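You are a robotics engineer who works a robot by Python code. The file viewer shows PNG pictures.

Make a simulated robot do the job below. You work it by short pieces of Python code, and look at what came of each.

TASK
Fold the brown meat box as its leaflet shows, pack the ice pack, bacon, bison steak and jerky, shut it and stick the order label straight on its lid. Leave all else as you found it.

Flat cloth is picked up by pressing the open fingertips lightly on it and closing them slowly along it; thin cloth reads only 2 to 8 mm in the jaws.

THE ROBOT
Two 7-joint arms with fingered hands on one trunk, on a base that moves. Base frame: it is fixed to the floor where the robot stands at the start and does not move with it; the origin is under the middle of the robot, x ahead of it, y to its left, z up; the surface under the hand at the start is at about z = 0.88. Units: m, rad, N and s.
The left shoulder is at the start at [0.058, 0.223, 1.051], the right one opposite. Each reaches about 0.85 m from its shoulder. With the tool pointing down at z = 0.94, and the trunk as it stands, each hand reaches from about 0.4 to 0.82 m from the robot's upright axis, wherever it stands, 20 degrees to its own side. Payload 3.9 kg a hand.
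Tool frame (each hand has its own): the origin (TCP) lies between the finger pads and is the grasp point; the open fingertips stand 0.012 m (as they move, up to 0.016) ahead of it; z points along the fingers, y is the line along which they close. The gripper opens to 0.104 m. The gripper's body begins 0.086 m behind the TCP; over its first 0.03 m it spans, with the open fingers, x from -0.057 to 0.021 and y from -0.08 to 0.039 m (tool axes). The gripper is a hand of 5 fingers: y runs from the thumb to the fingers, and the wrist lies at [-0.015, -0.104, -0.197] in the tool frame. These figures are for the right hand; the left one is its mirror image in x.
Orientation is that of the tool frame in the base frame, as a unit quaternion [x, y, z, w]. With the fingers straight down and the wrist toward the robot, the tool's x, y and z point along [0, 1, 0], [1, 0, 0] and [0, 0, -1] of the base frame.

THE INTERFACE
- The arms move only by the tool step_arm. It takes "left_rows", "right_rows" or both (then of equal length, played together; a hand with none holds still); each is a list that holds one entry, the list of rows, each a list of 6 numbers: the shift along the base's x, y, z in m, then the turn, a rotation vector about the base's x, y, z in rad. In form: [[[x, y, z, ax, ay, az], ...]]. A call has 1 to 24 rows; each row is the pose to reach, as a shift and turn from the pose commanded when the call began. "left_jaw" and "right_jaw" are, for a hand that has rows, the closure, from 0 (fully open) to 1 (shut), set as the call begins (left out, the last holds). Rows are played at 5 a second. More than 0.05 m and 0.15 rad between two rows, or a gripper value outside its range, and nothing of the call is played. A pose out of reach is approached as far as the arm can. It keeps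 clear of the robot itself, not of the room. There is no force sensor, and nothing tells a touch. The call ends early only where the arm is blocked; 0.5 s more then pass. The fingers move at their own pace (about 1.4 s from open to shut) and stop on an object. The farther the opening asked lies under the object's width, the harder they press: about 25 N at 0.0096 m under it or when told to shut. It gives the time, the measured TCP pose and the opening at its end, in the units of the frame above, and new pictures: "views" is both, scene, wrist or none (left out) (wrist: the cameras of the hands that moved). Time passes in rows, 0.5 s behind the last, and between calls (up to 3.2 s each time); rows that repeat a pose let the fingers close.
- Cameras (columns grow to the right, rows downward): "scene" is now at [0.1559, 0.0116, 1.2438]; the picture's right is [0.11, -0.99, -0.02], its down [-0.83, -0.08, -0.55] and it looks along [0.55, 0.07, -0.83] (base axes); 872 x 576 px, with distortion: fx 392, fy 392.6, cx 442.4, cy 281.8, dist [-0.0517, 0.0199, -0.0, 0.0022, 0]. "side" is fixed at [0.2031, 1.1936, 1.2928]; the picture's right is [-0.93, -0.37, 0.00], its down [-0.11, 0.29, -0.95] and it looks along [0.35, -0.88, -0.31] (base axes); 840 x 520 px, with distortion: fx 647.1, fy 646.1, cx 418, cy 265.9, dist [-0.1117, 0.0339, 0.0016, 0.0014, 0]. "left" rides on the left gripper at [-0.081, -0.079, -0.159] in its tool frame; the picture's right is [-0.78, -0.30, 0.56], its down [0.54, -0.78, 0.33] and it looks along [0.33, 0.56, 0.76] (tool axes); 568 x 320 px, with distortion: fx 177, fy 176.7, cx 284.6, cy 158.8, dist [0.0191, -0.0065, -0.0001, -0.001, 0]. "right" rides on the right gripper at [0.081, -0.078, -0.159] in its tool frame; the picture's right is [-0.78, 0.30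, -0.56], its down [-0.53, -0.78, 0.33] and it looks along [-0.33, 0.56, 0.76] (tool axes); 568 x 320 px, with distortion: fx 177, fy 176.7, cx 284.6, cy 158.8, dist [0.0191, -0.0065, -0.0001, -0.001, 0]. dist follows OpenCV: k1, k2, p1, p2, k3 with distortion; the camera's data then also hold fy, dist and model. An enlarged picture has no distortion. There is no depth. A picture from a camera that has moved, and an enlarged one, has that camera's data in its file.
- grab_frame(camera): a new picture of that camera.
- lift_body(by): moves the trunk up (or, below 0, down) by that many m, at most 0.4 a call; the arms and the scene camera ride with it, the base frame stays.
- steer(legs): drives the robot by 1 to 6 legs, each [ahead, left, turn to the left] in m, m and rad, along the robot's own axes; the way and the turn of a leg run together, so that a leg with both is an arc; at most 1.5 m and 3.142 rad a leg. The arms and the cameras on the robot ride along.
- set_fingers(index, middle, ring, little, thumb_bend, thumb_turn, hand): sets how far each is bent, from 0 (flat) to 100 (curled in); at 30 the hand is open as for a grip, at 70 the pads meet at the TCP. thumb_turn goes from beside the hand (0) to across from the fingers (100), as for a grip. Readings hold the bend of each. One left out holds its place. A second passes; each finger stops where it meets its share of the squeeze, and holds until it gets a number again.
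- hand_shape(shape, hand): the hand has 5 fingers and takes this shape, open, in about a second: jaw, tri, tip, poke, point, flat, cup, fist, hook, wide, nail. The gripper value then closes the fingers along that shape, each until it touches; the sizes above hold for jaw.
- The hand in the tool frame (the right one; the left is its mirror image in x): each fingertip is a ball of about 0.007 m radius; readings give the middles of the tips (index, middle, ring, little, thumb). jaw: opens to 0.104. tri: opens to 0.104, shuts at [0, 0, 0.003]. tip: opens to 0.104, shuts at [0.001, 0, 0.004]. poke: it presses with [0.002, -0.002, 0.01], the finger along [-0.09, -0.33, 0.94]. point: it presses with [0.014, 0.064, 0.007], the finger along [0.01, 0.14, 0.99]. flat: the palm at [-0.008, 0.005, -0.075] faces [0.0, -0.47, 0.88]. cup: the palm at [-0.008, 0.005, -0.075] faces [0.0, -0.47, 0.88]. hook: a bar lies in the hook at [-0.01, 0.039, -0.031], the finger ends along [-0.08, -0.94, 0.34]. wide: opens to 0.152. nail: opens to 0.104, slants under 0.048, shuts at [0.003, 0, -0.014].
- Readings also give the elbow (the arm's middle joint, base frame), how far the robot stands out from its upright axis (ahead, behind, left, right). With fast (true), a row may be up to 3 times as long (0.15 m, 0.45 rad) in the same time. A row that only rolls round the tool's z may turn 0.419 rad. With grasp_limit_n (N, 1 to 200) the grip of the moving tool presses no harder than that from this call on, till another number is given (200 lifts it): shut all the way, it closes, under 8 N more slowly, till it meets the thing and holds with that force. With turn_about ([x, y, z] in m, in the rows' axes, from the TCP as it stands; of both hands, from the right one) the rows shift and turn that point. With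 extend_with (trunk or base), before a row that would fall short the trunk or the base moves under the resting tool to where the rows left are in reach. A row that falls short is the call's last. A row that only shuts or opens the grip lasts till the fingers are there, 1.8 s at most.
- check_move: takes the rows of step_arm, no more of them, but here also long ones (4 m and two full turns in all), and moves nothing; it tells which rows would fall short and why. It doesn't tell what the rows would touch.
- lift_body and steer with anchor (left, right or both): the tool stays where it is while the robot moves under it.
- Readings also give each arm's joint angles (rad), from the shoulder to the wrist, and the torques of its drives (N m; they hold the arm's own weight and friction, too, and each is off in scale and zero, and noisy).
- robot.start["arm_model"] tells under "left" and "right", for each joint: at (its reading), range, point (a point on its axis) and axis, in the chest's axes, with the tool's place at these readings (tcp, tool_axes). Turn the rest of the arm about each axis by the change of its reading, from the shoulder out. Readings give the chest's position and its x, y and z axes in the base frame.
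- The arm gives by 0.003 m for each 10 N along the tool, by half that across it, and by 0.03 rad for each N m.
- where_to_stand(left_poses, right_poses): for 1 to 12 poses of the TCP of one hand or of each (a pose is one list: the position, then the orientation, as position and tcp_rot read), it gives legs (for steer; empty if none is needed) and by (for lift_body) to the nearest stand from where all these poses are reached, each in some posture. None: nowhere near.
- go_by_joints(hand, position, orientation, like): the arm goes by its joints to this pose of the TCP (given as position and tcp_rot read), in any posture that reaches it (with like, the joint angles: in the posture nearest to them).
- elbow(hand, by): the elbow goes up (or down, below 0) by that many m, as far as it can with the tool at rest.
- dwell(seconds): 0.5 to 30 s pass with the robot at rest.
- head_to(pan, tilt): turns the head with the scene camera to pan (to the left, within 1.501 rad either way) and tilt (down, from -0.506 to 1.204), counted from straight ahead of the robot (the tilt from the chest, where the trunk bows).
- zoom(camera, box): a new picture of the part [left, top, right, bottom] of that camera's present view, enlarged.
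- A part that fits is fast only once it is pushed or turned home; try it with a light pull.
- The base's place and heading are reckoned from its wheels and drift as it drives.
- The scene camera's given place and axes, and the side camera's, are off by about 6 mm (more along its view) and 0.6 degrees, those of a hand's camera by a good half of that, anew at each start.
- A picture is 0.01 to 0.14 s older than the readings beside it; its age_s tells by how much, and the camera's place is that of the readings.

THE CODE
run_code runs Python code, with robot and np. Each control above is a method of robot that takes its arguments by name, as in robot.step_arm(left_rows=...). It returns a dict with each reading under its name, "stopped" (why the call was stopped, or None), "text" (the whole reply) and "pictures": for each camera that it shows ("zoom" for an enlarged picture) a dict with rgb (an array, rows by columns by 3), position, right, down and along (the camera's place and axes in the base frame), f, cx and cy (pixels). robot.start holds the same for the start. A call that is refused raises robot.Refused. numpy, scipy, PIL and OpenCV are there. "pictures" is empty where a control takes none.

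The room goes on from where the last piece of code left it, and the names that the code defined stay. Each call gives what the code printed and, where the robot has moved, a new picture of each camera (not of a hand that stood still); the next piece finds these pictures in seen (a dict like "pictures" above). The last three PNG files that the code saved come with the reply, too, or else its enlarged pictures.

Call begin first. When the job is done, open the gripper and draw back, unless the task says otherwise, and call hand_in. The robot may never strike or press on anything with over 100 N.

Request:
begin()

```text
The code runs in /workdir/runs/start0.
clock: 0.0
left_position: [0.372, 0.3968, 1.0902]
left_tcp_rot: [0.708, 0.707, -0.002, 0.0]
left_opening: 0.1039
left_shape: jaw
left_bend: [30.0, 30.0, 30.0, 30.0, 30.0, 97.0]
left_fingertips: [[-0.0059, 0.0584, 0.0024], [0.0108, 0.0597, 0.004], [0.0278, 0.0609, 0.0004], [0.0435, 0.0571, -0.0192], [-0.0005, -0.0588, 0.0031]]
left_joint angles: [0.525, 1.759, 0.379, 2.035, 1.77, -1.566, 0.525]
left_joint torques: [5.63, 11.3, 5.55, -3.32, -0.37, 0.67, -0.03]
left_elbow: [0.0527, 0.5437, 1.1212]
right_position: [0.4364, 0.0039, 1.1113]
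right_tcp_rot: [0.707, 0.707, 0.0, 0.0]
right_opening: 0.1034
right_shape: jaw
right_bend: [30.0, 30.0, 30.0, 30.0, 30.0, 97.0]
right_fingertips: [[0.0061, 0.0577, 0.0032], [-0.0115, 0.0589, 0.0042], [-0.0277, 0.059, 0.0001], [-0.0432, 0.0567, -0.0191], [0.0008, -0.0585, 0.0029]]
right_joint angles: [2.138, 0.255, -1.147, 1.765, -1.749, 1.963, -1.717]
right_joint torques: [13.54, 0.97, 5.98, -0.96, -0.87, 0.07, -0.12]
right_elbow: [0.3522, -0.2879, 1.1846]
trunk travel left (down, up): [-0.175, 0.216]
robot x, y, heading: [0.0016, -0.0004, -0.002]
stands out: [0.513, 0.424, 0.618, 0.352]
chest position: [0.0196, 0.002, 1.0575]
chest axes: [[0.9859, -0.0003, -0.1675], [0.0, 1.0, -0.0019], [0.1675, 0.0018, 0.9859]]
head pan, tilt: [0.112, 0.817]
at 0 s; pictures: scene, right, left, side
```

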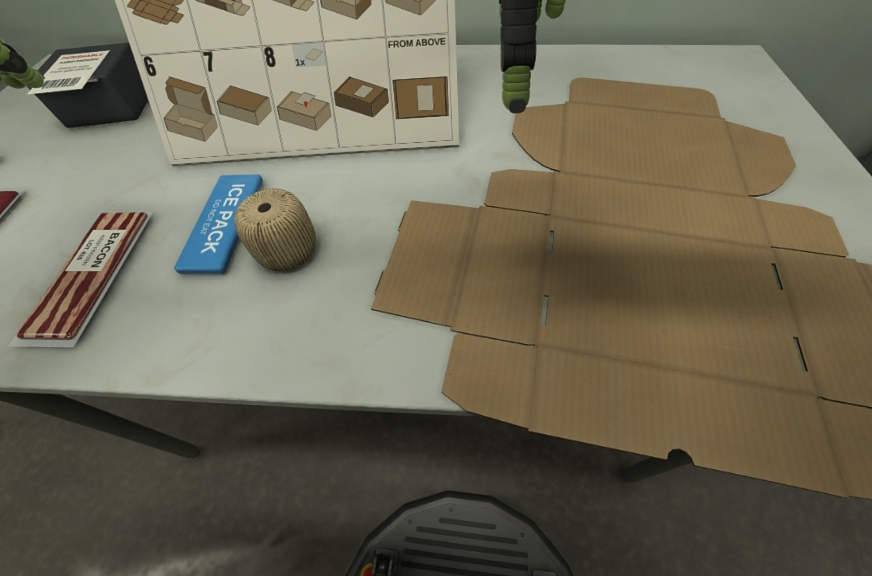

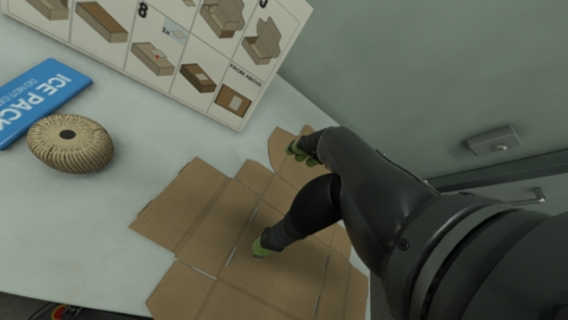

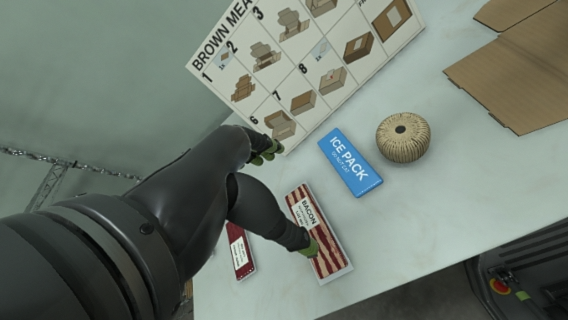

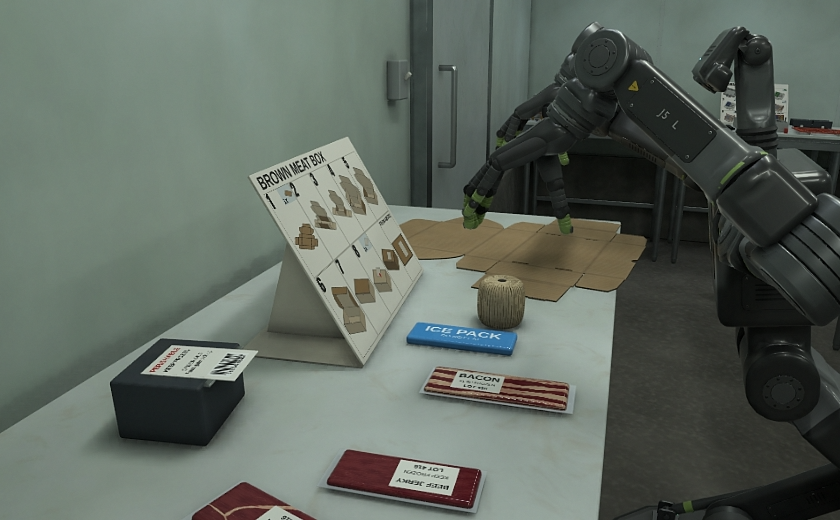

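```python
print(robot.start.keys())
print(robot.start['arm_model'])
r=robot.head_to(pan=0.35,tilt=0.5)
print(r['text'])
```

```text
dict_keys(['stopped', 'text', 'clock', 'left_position', 'left_tcp_rot', 'left_opening', 'left_shape', 'left_bend', 'left_fingertips', 'left_joint angles', 'left_joint torques', 'left_elbow', 'right_position', 'right_tcp_rot', 'right_opening', 'right_shape', 'right_bend', 'right_fingertips', 'right_joint angles', 'right_joint torques', 'right_elbow', 'trunk travel left (down, up)', 'robot x, y, heading', 'stands out', 'chest position', 'chest axes', 'head pan, tilt', 'pictures', 'arm_model'])
{'left': {'at': [0.52552, 1.75999, 0.37821, 2.03453, 1.77046, -1.56573, 0.52465], 'range': [[-1.15192, 2.96706], [-0.40143, 2.56563], [-2.56563, 2.56563], [0.03491, 2.51327], [-2.86234, 2.86234], [-2.00713, 2.00713], [-3.00197, 3.00197]], 'point': [[0.0389, 0.1516, 0.0008], [0.0388, 0.2211, 0.0009], [0.0295, 0.3176, 0.0171], [0.0202, 0.5413, 0.0704], [0.082, 0.5097, 0.1407], [0.205, 0.4064, 0.2691], [0.245, 0.4065, 0.2313]], 'axis': [[0.0003, -1.0, -0.0018], [0.8646, -0.0007, 0.5024], [0.0948, -0.9818, -0.1644], [0.7777, 0.1761, -0.6034], [-0.5982, 0.5023, -0.6244], [-0.3435, -0.8647, -0.3665], [-0.727, -0.0022, 0.6866]], 'slides': [False, False, False, False, False, False, False], 'tcp': [0.341, 0.3919, 0.0921], 'tool_axes': [[-0.0004, 1.0, 0.0027], [0.9859, 0.0, 0.1674], [0.1674, 0.0028, -0.9859]]}, 'right': {'at': [2.13855, 0.25464, -1.14651, 1.7654, -1.74865, 1.9628, -1.71688], 'range': [[-1.15192, 2.96706], [-0.40143, 2.56563], [-2.56563, 2.56563], [0.03491, 2.51327], [-2.86234, 2.86234], [-2.00713, 2.00713], [-3.00197, 3.00197]], 'point': [[0.039, -0.1555, 0.0002], [0.039, -0.225, 0.0001], [0.1191, -0.2498, 0.0513], [0.3056, -0.2902, 0.1801], [0.3035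, -0.2033, 0.2272], [0.2653, -0.0155, 0.3018], [0.3053, -0.0154, 0.264]], 'axis': [[0.0003, -1.0, -0.0018], [0.5386, 0.0017, -0.8426], [0.8155, -0.2527, 0.5207], [-0.5781, -0.3999, 0.7113], [-0.1857, 0.9133, 0.3625], [-0.6797, 0.147, -0.7186], [0.7267, 0.0022, -0.687]], 'slides': [False, False, False, False, False, False, False], 'tcp': [0.4012, 0.0, 0.1248], 'tool_axes': [[-0.0006, 1.0, 0.0025], [0.986, 0.0002, 0.1669], [0.1669, 0.0026, -0.986]]}}
clock: 1.2
left_position: [0.372, 0.3969, 1.0898]
left_tcp_rot: [0.708, 0.707, -0.002, 0.0]
left_opening: 0.1039
left_shape: jaw
left_bend: [30.0, 30.0, 30.0, 30.0, 30.0, 97.0]
left_fingertips: [[-0.0059, 0.0584, 0.0024], [0.0108, 0.0597, 0.004], [0.0278, 0.0609, 0.0004], [0.0435, 0.0571, -0.0192], [-0.0005, -0.0588, 0.0031]]
left_joint angles: [0.525, 1.759, 0.377, 2.035, 1.77, -1.566, 0.525]
left_joint torques: [5.66, 11.59, 5.49, -3.22, -0.37, 0.68, -0.03]
left_elbow: [0.0505, 0.5425, 1.1227]
right_position: [0.4365, 0.004, 1.1113]
right_tcp_rot: [0.707, 0.707, 0.0, 0.0]
right_opening: 0.1034
right_shape: jaw
right_bend: [30.0, 30.0, 30.0, 30.0, 30.0, 97.0]
right_fingertips: [[0.0061, 0.0577, 0.0032], [-0.0115, 0.0589, 0.0042], [-0.0277, 0.059, 0.0001], [-0.0432, 0.0567, -0.0191], [0.0008, -0.0585, 0.0029]]
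right_joint angles: [2.138, 0.255, -1.147, 1.765, -1.749, 1.963, -1.717]
right_joint torques: [13.39, 1.06, 5.99, -1.26, -0.88, 0.05, -0.1]
right_elbow: [0.3522, -0.2879, 1.1846]
trunk travel left (down, up): [-0.175, 0.216]
robot x, y, heading: [0.0016, -0.0004, -0.002]
stands out: [0.513, 0.424, 0.618, 0.351]
chest position: [0.0196, 0.002, 1.0575]
chest axes: [[0.9859, -0.0003, -0.1675], [0.0, 1.0, -0.0019], [0.1675, 0.0018, 0.9859]]
head pan, tilt: [0.353, 0.501]
at 1 s; pictures: scene, side
```

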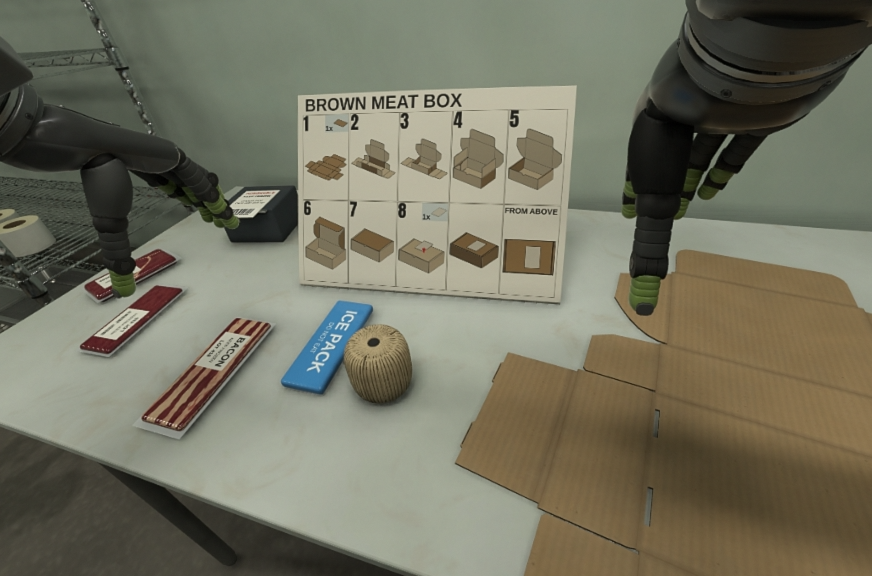

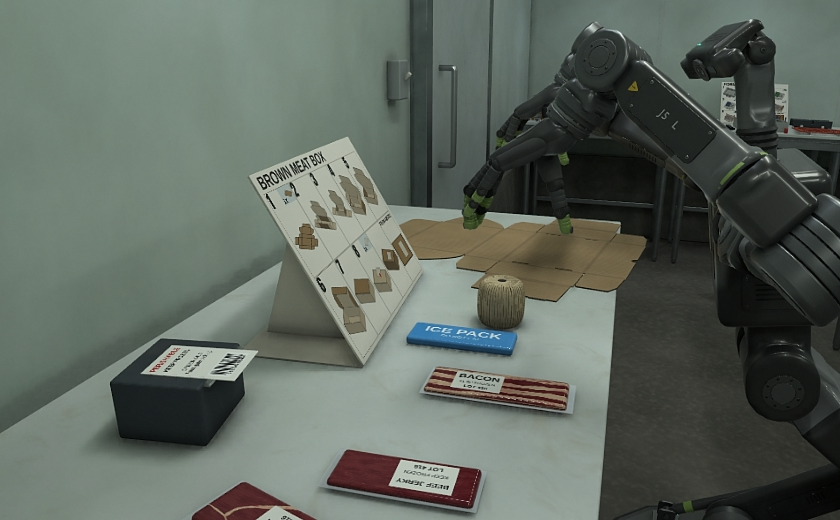

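```python
from PIL import Image
import cv2
def save(p,name,scale=1):
    im=Image.fromarray(np.asarray(p['rgb']).astype(np.uint8))
    if scale!=1: im=im.resize((int(im.width*scale),int(im.height*scale)),Image.LANCZOS)
    im.save(name)
for i,b in enumerate([[295,105,445,205],[430,105,580,205],[295,195,445,295]]):
    r=robot.zoom(camera='scene',box=b)
    save(r['pictures']['zoom'],f'z{i}.png')
print({k:(v if k!='rgb' else v.shape) for k,v in r['pictures']['zoom'].items()})
print({k:(v if k!='rgb' else v.shape) for k,v in seen['scene'].items()})
```

```text
{'position': array([0.1674, 0.0355, 1.2708]), 'right': array([ 0.3403, -0.9387, -0.0561]), 'down': array([-0.591 , -0.1671, -0.7892]), 'along': array([ 0.7314,  0.3017, -0.6116]), 'f': 2242.0, 'cx': 855.3, 'cy': 500.9, 'age_s': 0.075, 'rgb': (577, 872, 3)}
{'position': array([0.1674, 0.0355, 1.2708]), 'right': array([ 0.3403, -0.9387, -0.0561]), 'down': array([-0.591 , -0.1671, -0.7892]), 'along': array([ 0.7314,  0.3017, -0.6116]), 'f': 392.0, 'cx': 442.4, 'cy': 281.8, 'fy': 392.6, 'dist': array([-0.0517,  0.0199, -0.    ,  0.0022,  0.    ]), 'model': 'radial', 'age_s': 0.075, 'rgb': (576, 872, 3)}
at 1 s; pictures: z0.png, z1.png, z2.png
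```

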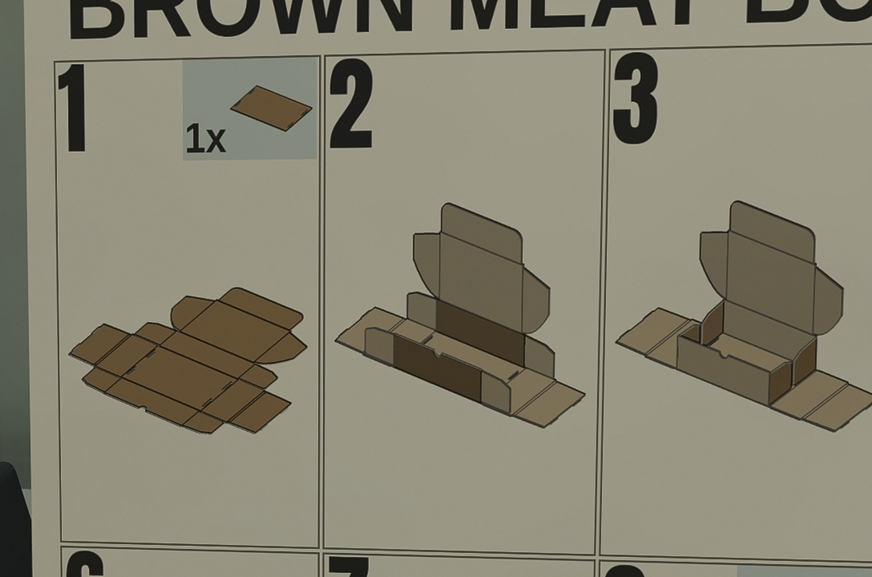

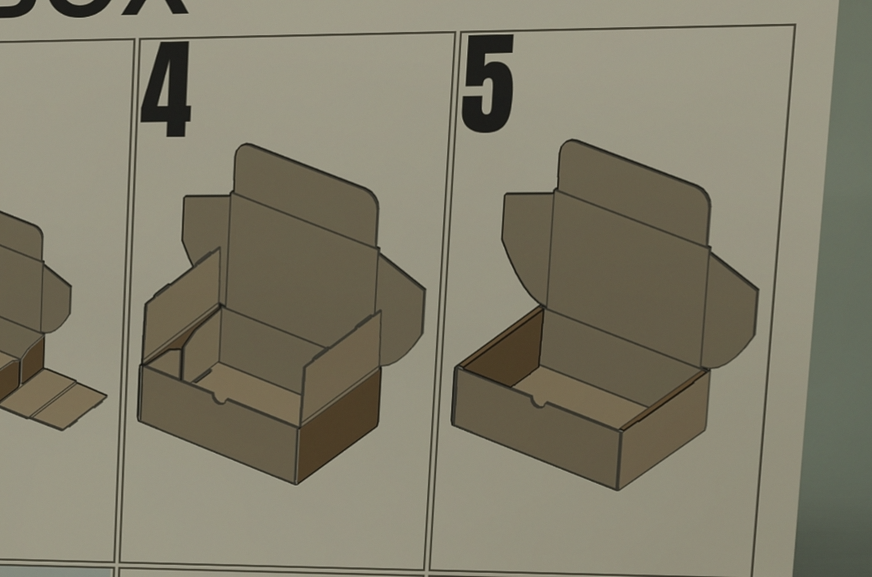

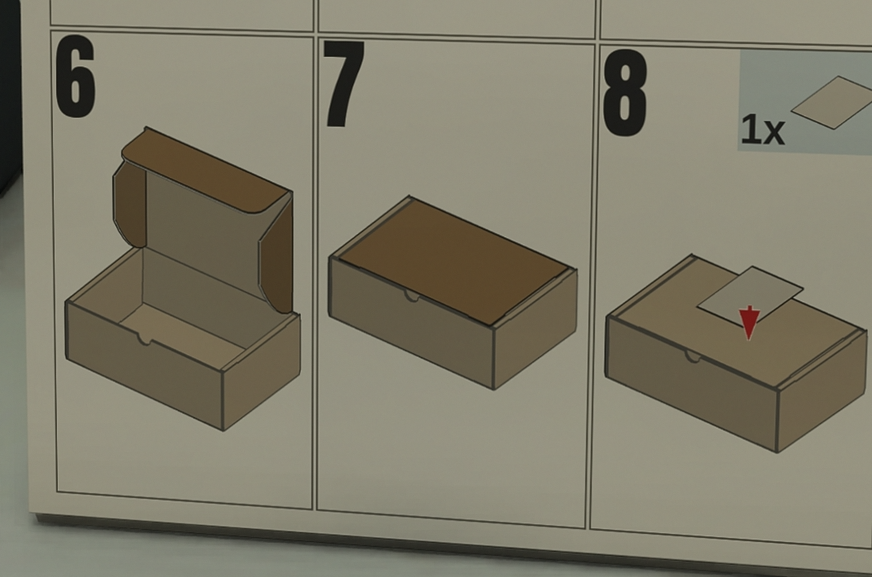

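```python
for i,b in enumerate([[430,195,580,295],[190,160,310,250],[60,230,290,440]]):
    r=robot.zoom(camera='scene',box=b)
    save(r['pictures']['zoom'],f'z{i}.png')
```

```text
at 1 s; pictures: z0.png, z1.png, z2.png
```

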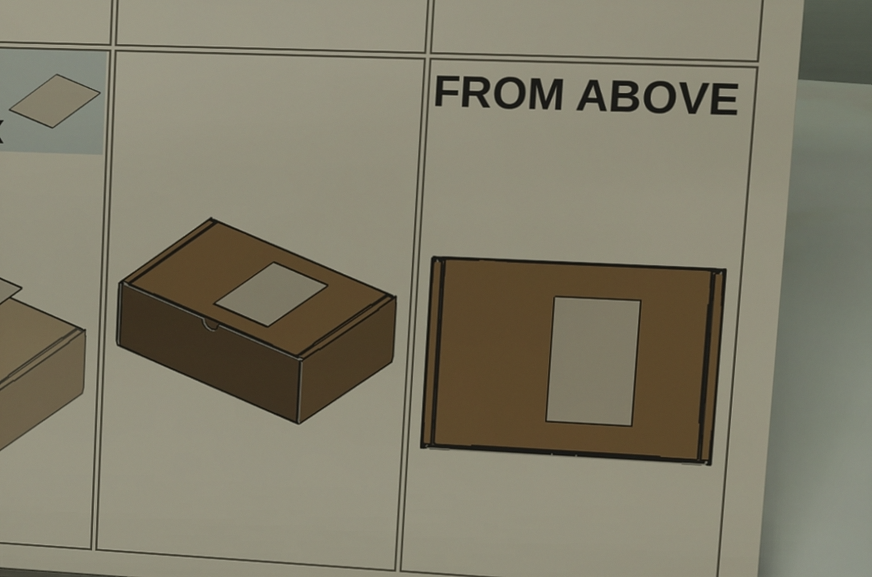

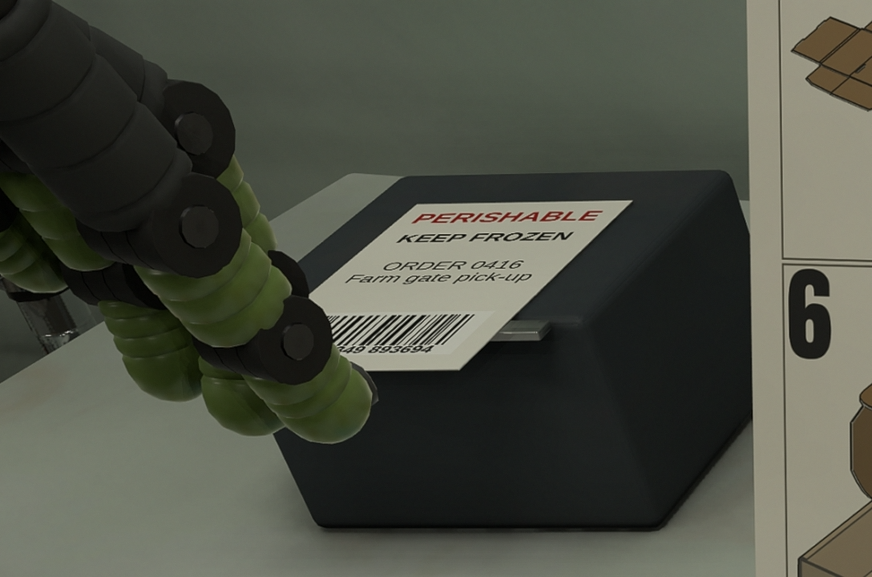

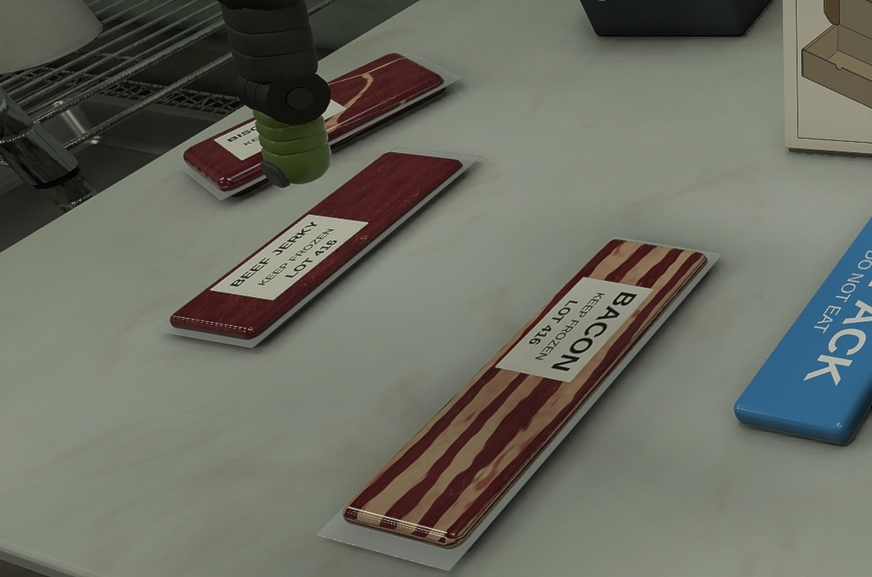

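```python
open('/workdir/lib.py','w').write('''
import numpy as np, cv2
from PIL import Image, ImageDraw
from scipy.spatial.transform import Rotation as Rot
def save(p,name,scale=1):
    a=p['rgb'] if isinstance(p,dict) else p
    im=Image.fromarray(np.asarray(a).astype(np.uint8))
    if scale!=1: im=im.resize((int(im.width*scale),int(im.height*scale)),Image.LANCZOS)
    im.save(name)
def KD(p):
    K=np.array([[p['f'],0,p['cx']],[0,p.get('fy',p['f']),p['cy']],[0,0,1.]])
    D=np.array(p['dist'],float) if p.get('dist') is not None else np.zeros(5)
    return K,D
def camR(p):
    M=np.array([p['right'],p['down'],p['along']],float)
    U,S,Vt=np.linalg.svd(M); return U@Vt
def ray(p,uv):
    K,D=KD(p)
    n=cv2.undistortPointsIter(np.array([[uv]],float),K,D,None,None,(3,50,1e-9))[0,0]
    d=camR(p).T@np.array([n[0],n[1],1.]); return np.array(p['position'],float),d/np.linalg.norm(d)
def onz(p,uv,z):
    o,d=ray(p,uv); return o+d*(z-o[2])/d[2]
def onplane(p,uv,p0,n):
    o,d=ray(p,uv); return o+d*np.dot(np.array(p0)-o,n)/np.dot(d,n)
def proj(p,X):
    K,D=KD(p); X=np.atleast_2d(np.array(X,float))
    Xc=(X-np.array(p['position']))@camR(p).T
    return cv2.projectPoints(Xc,np.zeros(3),np.zeros(3),K,D)[0][:,0]
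def tri(obs):
    A=np.zeros((3,3));b=np.zeros(3);rs=[]
    for p,uv in obs:
        o,d=ray(p,uv);M=np.eye(3)-np.outer(d,d);A+=M;b+=M@o;rs.append((o,M))
    X=np.linalg.solve(A,b)
    return X,[float(np.linalg.norm(M@(X-o))) for o,M in rs]
def ortho(p,z,x0,x1,y0,y1,res=0.001,grid=0.05):
    xs=np.arange(x1,x0,-res);ys=np.arange(y1,y0,-res)
    X,Y=np.meshgrid(xs,ys,indexing='ij')
    P=np.stack([X.ravel(),Y.ravel(),np.full(X.size,z)],1)
    uv=proj(p,P).reshape(X.shape+(2,)).astype(np.float32)
    im=cv2.remap(np.asarray(p['rgb']).astype(np.uint8),uv[...,0],uv[...,1],cv2.INTER_CUBIC)
    if grid:
        for x in np.arange(np.ceil(x0/grid)*grid,x1,grid):
            r=int(round((x1-x)/res)); cv2.line(im,(0,r),(12,r),(255,255,0),1); cv2.putText(im,'%.2f'%x,(14,r+4),0,0.4,(255,255,0),1)
            for y in np.arange(np.ceil(y0/grid)*grid,y1,grid):
                c=int(round((y1-y)/res)); cv2.drawMarker(im,(c,r),(255,255,0),0,5,1)
        for y in np.arange(np.ceil(y0/grid)*grid,y1,grid):
            c=int(round((y1-y)/res)); cv2.putText(im,'%.2f'%y,(c-15,12),0,0.4,(255,255,0),1)
    return im
''')
exec(open('/workdir/lib.py').read())
np.set_printoptions(precision=4,suppress=True,linewidth=160)
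P_left=seen['scene']; P_side=seen['side']; P0=robot.start['pictures']
r=robot.head_to(pan=-0.45,tilt=0.85)
P_box=r['pictures']['scene']
save(ortho(P_box,0.88,0.1,0.95,-0.65,0.25),'o.png')
```

```text
at 3 s; pictures: scene, side, o.png
```

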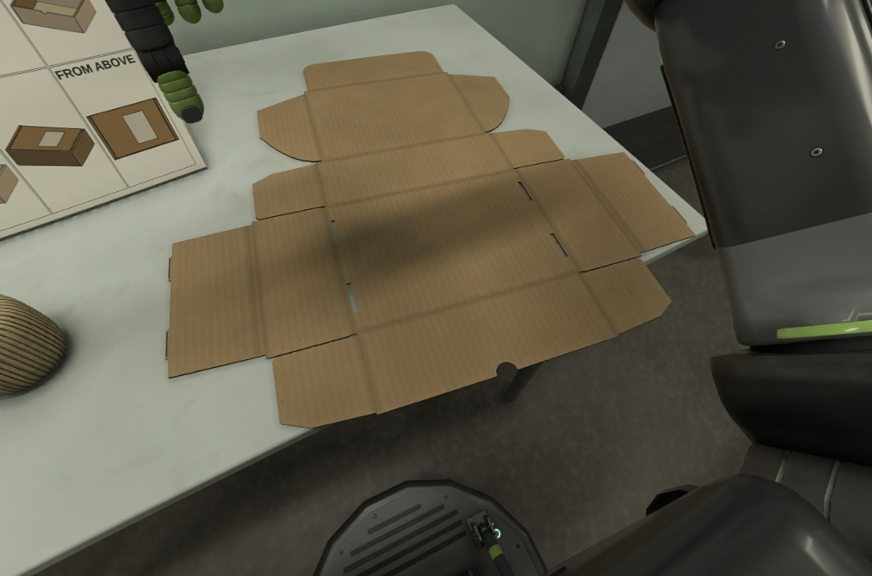

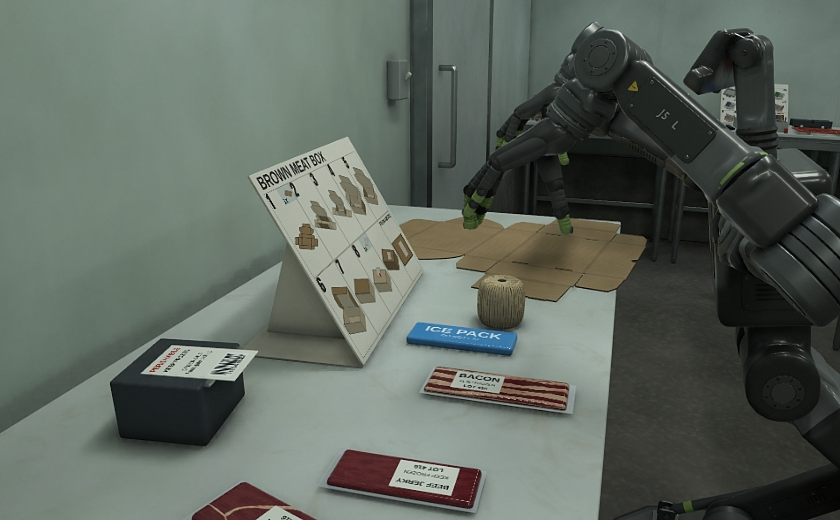

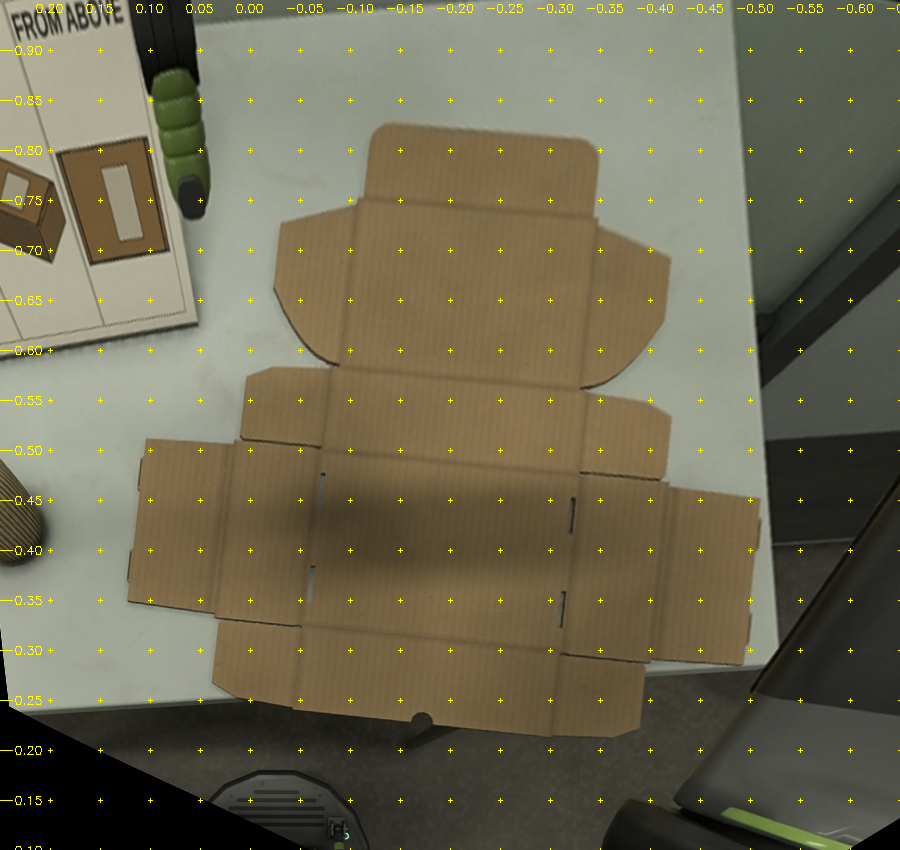

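```python
Z={}
for i,(c,b) in enumerate([('side',[390,190,660,320]),('scene',[150,170,390,440]),('scene',[480,110,720,350])]):
    r=robot.zoom(camera=c,box=b); Z[i]=r['pictures']['zoom']
    save(r['pictures']['zoom'],f'z{i}.png')
```

```text
at 3 s; pictures: z0.png, z1.png, z2.png
```

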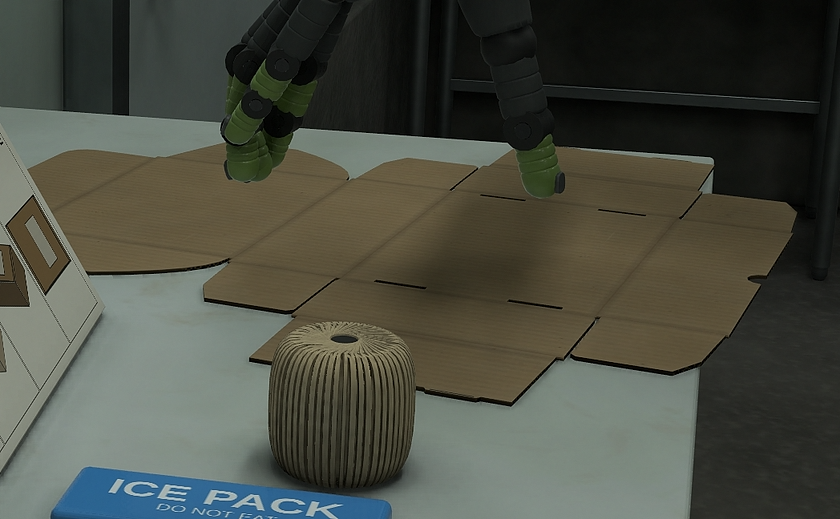

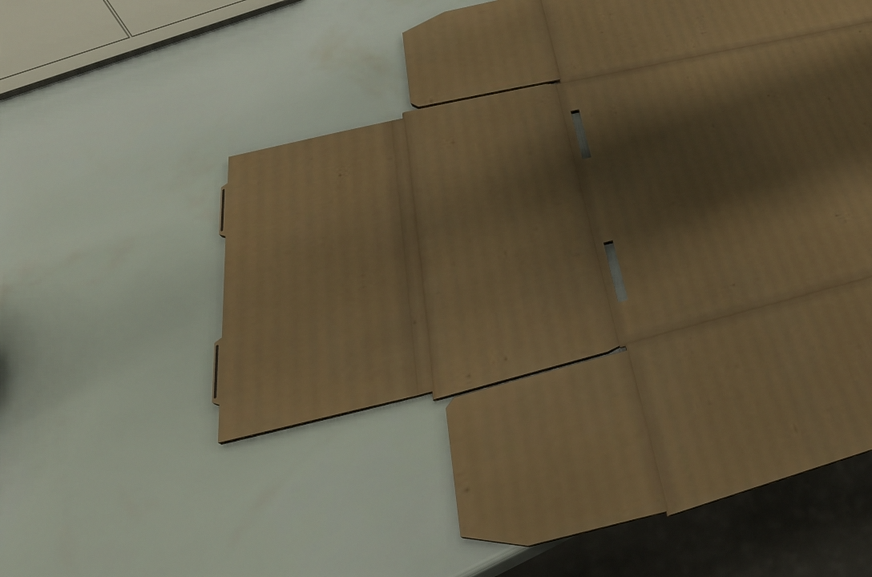

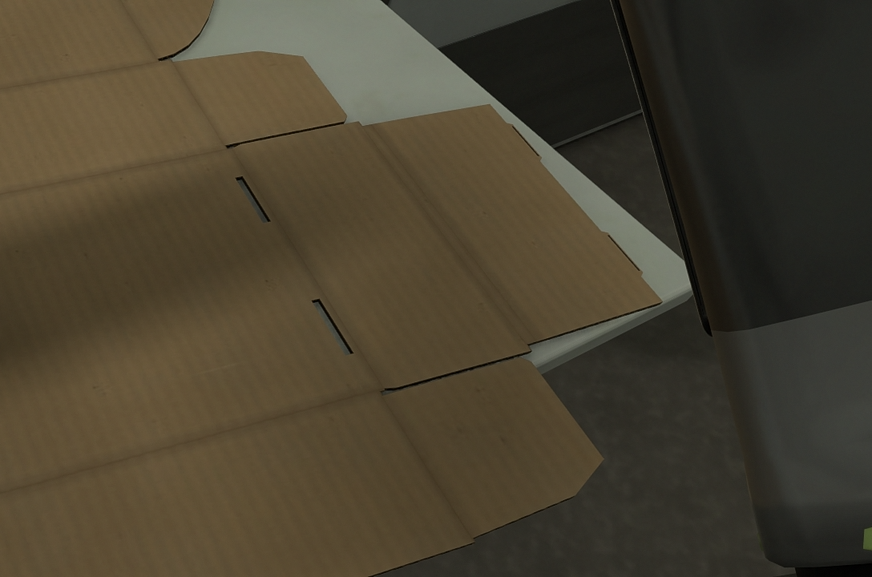

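```python
pts={'L inner near':((512,402),1,(219,441)),'L inner far':((250,358),1,(229,156)),'L outer near':((562,356),1,(433,398)),
'FL flap a':((672,371),1,(461,537)),'FL flap b':((703,365),1,(528,545)),'BL flap a':((203,298),1,(403,33)),
'slot L near n':((561,306),1,(623,303)),'slot L far f':((376,281),1,(575,111)),'slot R near n':((645,214),2,(350,353)),'slot R far f':((481,195),2,(239,178)),
'R inner near':((713,166),2,(661,303)),'R inner far':((513,148),2,(490,105)),'FR flap a':((786,203),2,(603,459)),'table corner':((714,157),2,(694,290))}
for k,(a,i,b) in pts.items():
    X,e=tri([(Z[0],a),(Z[i],b)]); print(k,X,np.round(e,4))
save(ortho(P_left,0.88,0.1,1.05,-0.1,1.1),'o.png')
save(ortho(P_side,0.88,0.1,1.05,-0.6,1.0,res=0.0015),'o2.png')
```

```text
L inner near [0.3576 0.1241 0.8784] [0.006 0.006]
L inner far [0.5208 0.1059 0.8772] [0.0043 0.0043]
L outer near [0.342  0.0365 0.8783] [0.0068 0.0068]
FL flap a [0.2761 0.0387 0.8789] [0.0076 0.0076]
FL flap b [0.2611 0.0146 0.8771] [0.0067 0.0067]
BL flap a [0.5846 0.0039 0.876 ] [0.0044 0.0044]
slot L near n [ 0.3565 -0.0589  0.8779] [0.0077 0.0077]
slot L far f [ 0.486  -0.074   0.8762] [0.0048 0.0048]
slot R near n [ 0.3327 -0.317   0.8746] [0.0071 0.0071]
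slot R far f [ 0.463  -0.3309  0.8734] [0.0048 0.0048]
R inner near [ 0.2973 -0.5096  0.8692] [0.0081 0.0081]
R inner far [ 0.4729 -0.539   0.8617] [0.0057 0.0057]
FR flap a [ 0.2324 -0.3973  0.8737] [0.0088 0.0088]
table corner [ 0.2977 -0.5347  0.8705] [0.0092 0.0092]
at 3 s; pictures: o.png, o2.png
```

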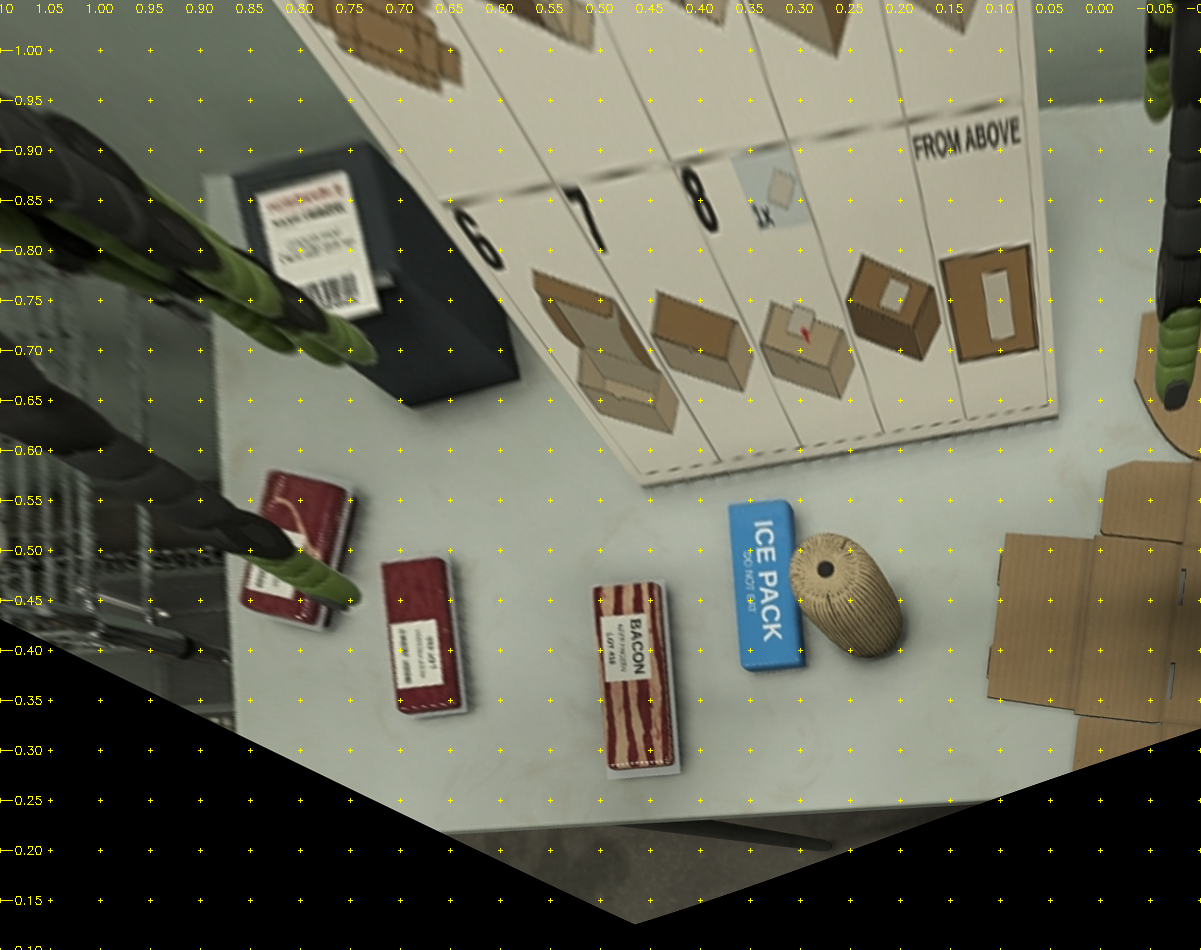

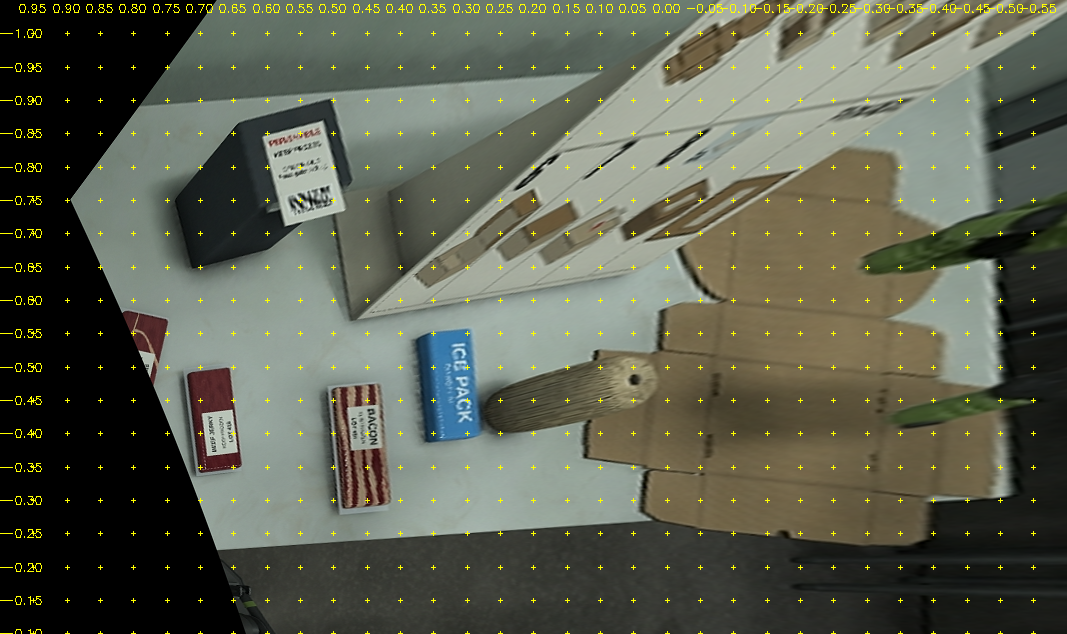

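```python
HP=[P0['scene'],P_left,P_box]
r=robot.head_to(pan=-1.45,tilt=0.6); save(r['pictures']['scene'],'a.png')
r=robot.head_to(pan=1.45,tilt=0.6); save(r['pictures']['scene'],'b.png')
r=robot.head_to(pan=0.75,tilt=0.7); HP.append(r['pictures']['scene'])
```

```text
at 9 s; pictures: scene, side, a.png, b.png
```

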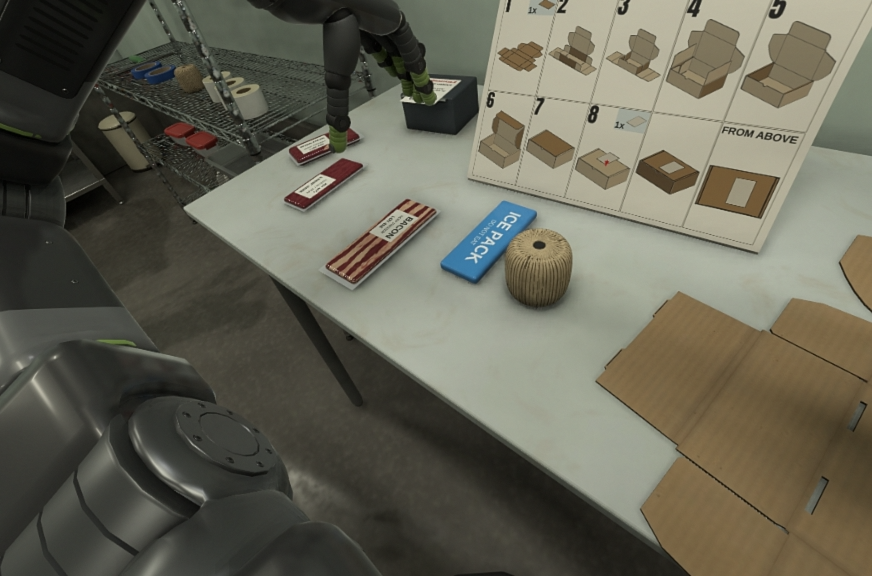

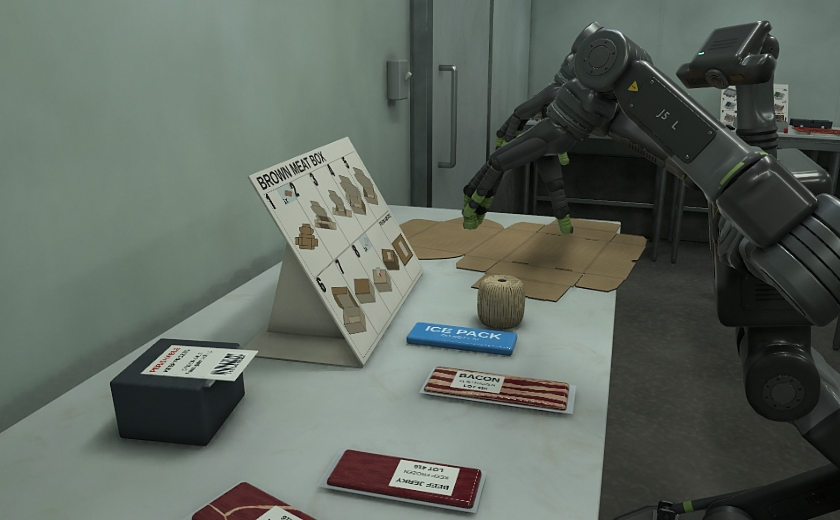

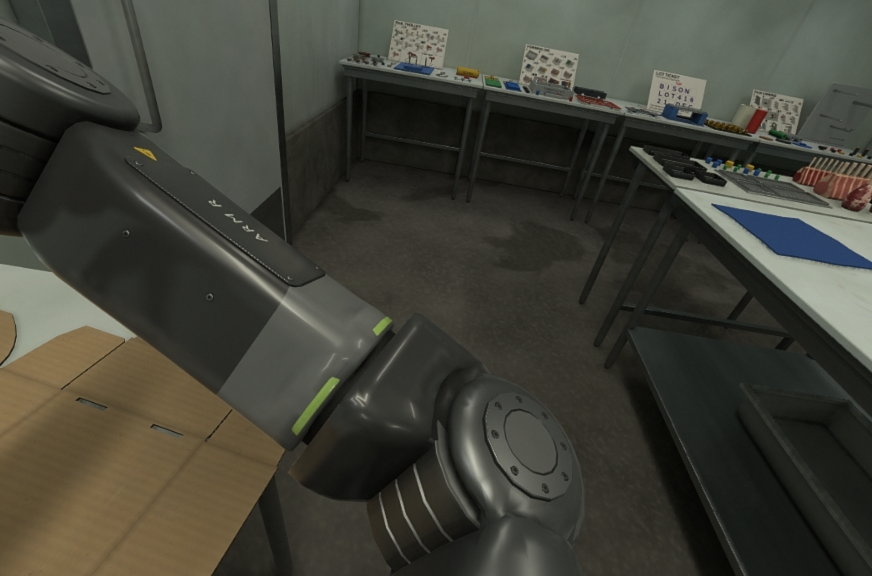

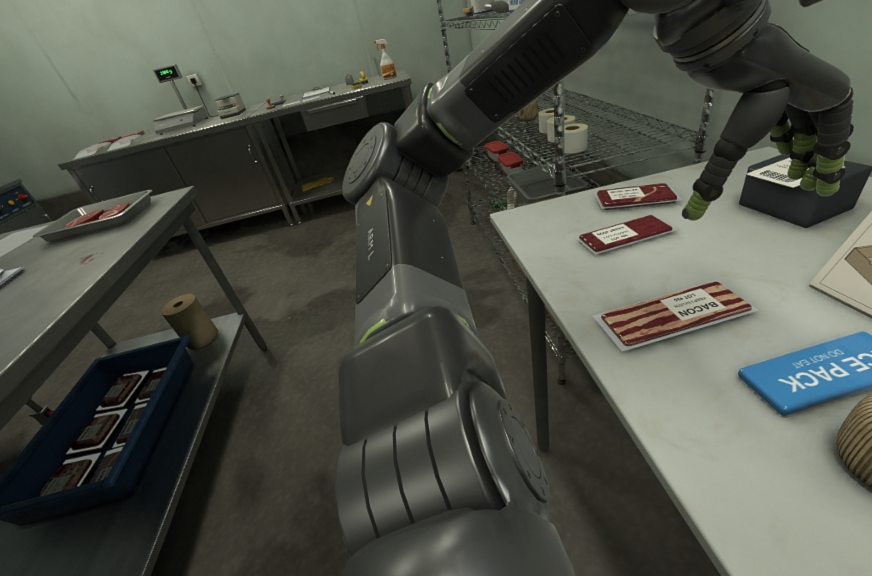

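```python
r=robot.head_to(pan=-1.45,tilt=0.6); pa=r['pictures']['scene']
for uv in [(582,302),(597,345),(607,367)]: print('foot',onz(pa,uv,0))
for uv in [(630,148),(678,191),(870,365)]: print('top',onz(pa,uv,0.88))
r=robot.head_to(pan=1.45,tilt=0.6); pb=r['pictures']['scene']
for uv in [(271,362)]: print('foot',onz(pb,uv,0))
for uv in [(193,188),(0,372)]: print('top',onz(pb,uv,0.88))
for uv in [(541,449)]: print('own table foot',onz(pb,uv,0))
for uv in [(470,492),(345,570),(572,570)]: print('base',onz(P0['scene'],uv,0.25),onz(P0['scene'],uv,0.35))
print('leg',onz(P0['scene'],(628,476),0),onz(P0['scene'],(195,452),0))
r=robot.head_to(pan=0.0,tilt=0.85); HP.append(r['pictures']['scene'])
```

```text
foot [-0.7329 -2.0124  0.    ]
foot [-0.7493 -1.6498  0.    ]
foot [-0.7688 -1.5009  0.    ]
top [-0.6503 -2.0741  0.88  ]
top [-0.676  -1.5295  0.88  ]
top [-0.7131 -0.6779  0.88  ]
foot [-0.8185  1.5393  0.    ]
top [-0.7689  1.6067  0.88  ]
top [-0.7412  0.6658  0.88  ]
own table foot [0.3037 0.8194 0.    ]
base [ 0.2501 -0.0237  0.25  ] [ 0.2406 -0.0201  0.35  ]
base [0.0738 0.2252 0.25  ] [0.0821 0.2037 0.35  ]
base [ 0.1264 -0.2437  0.25  ] [ 0.1294 -0.2181  0.35  ]
leg [ 0.3608 -0.4829  0.    ] [0.2831 0.8081 0.    ]
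at 16 s; pictures: scene, side
```

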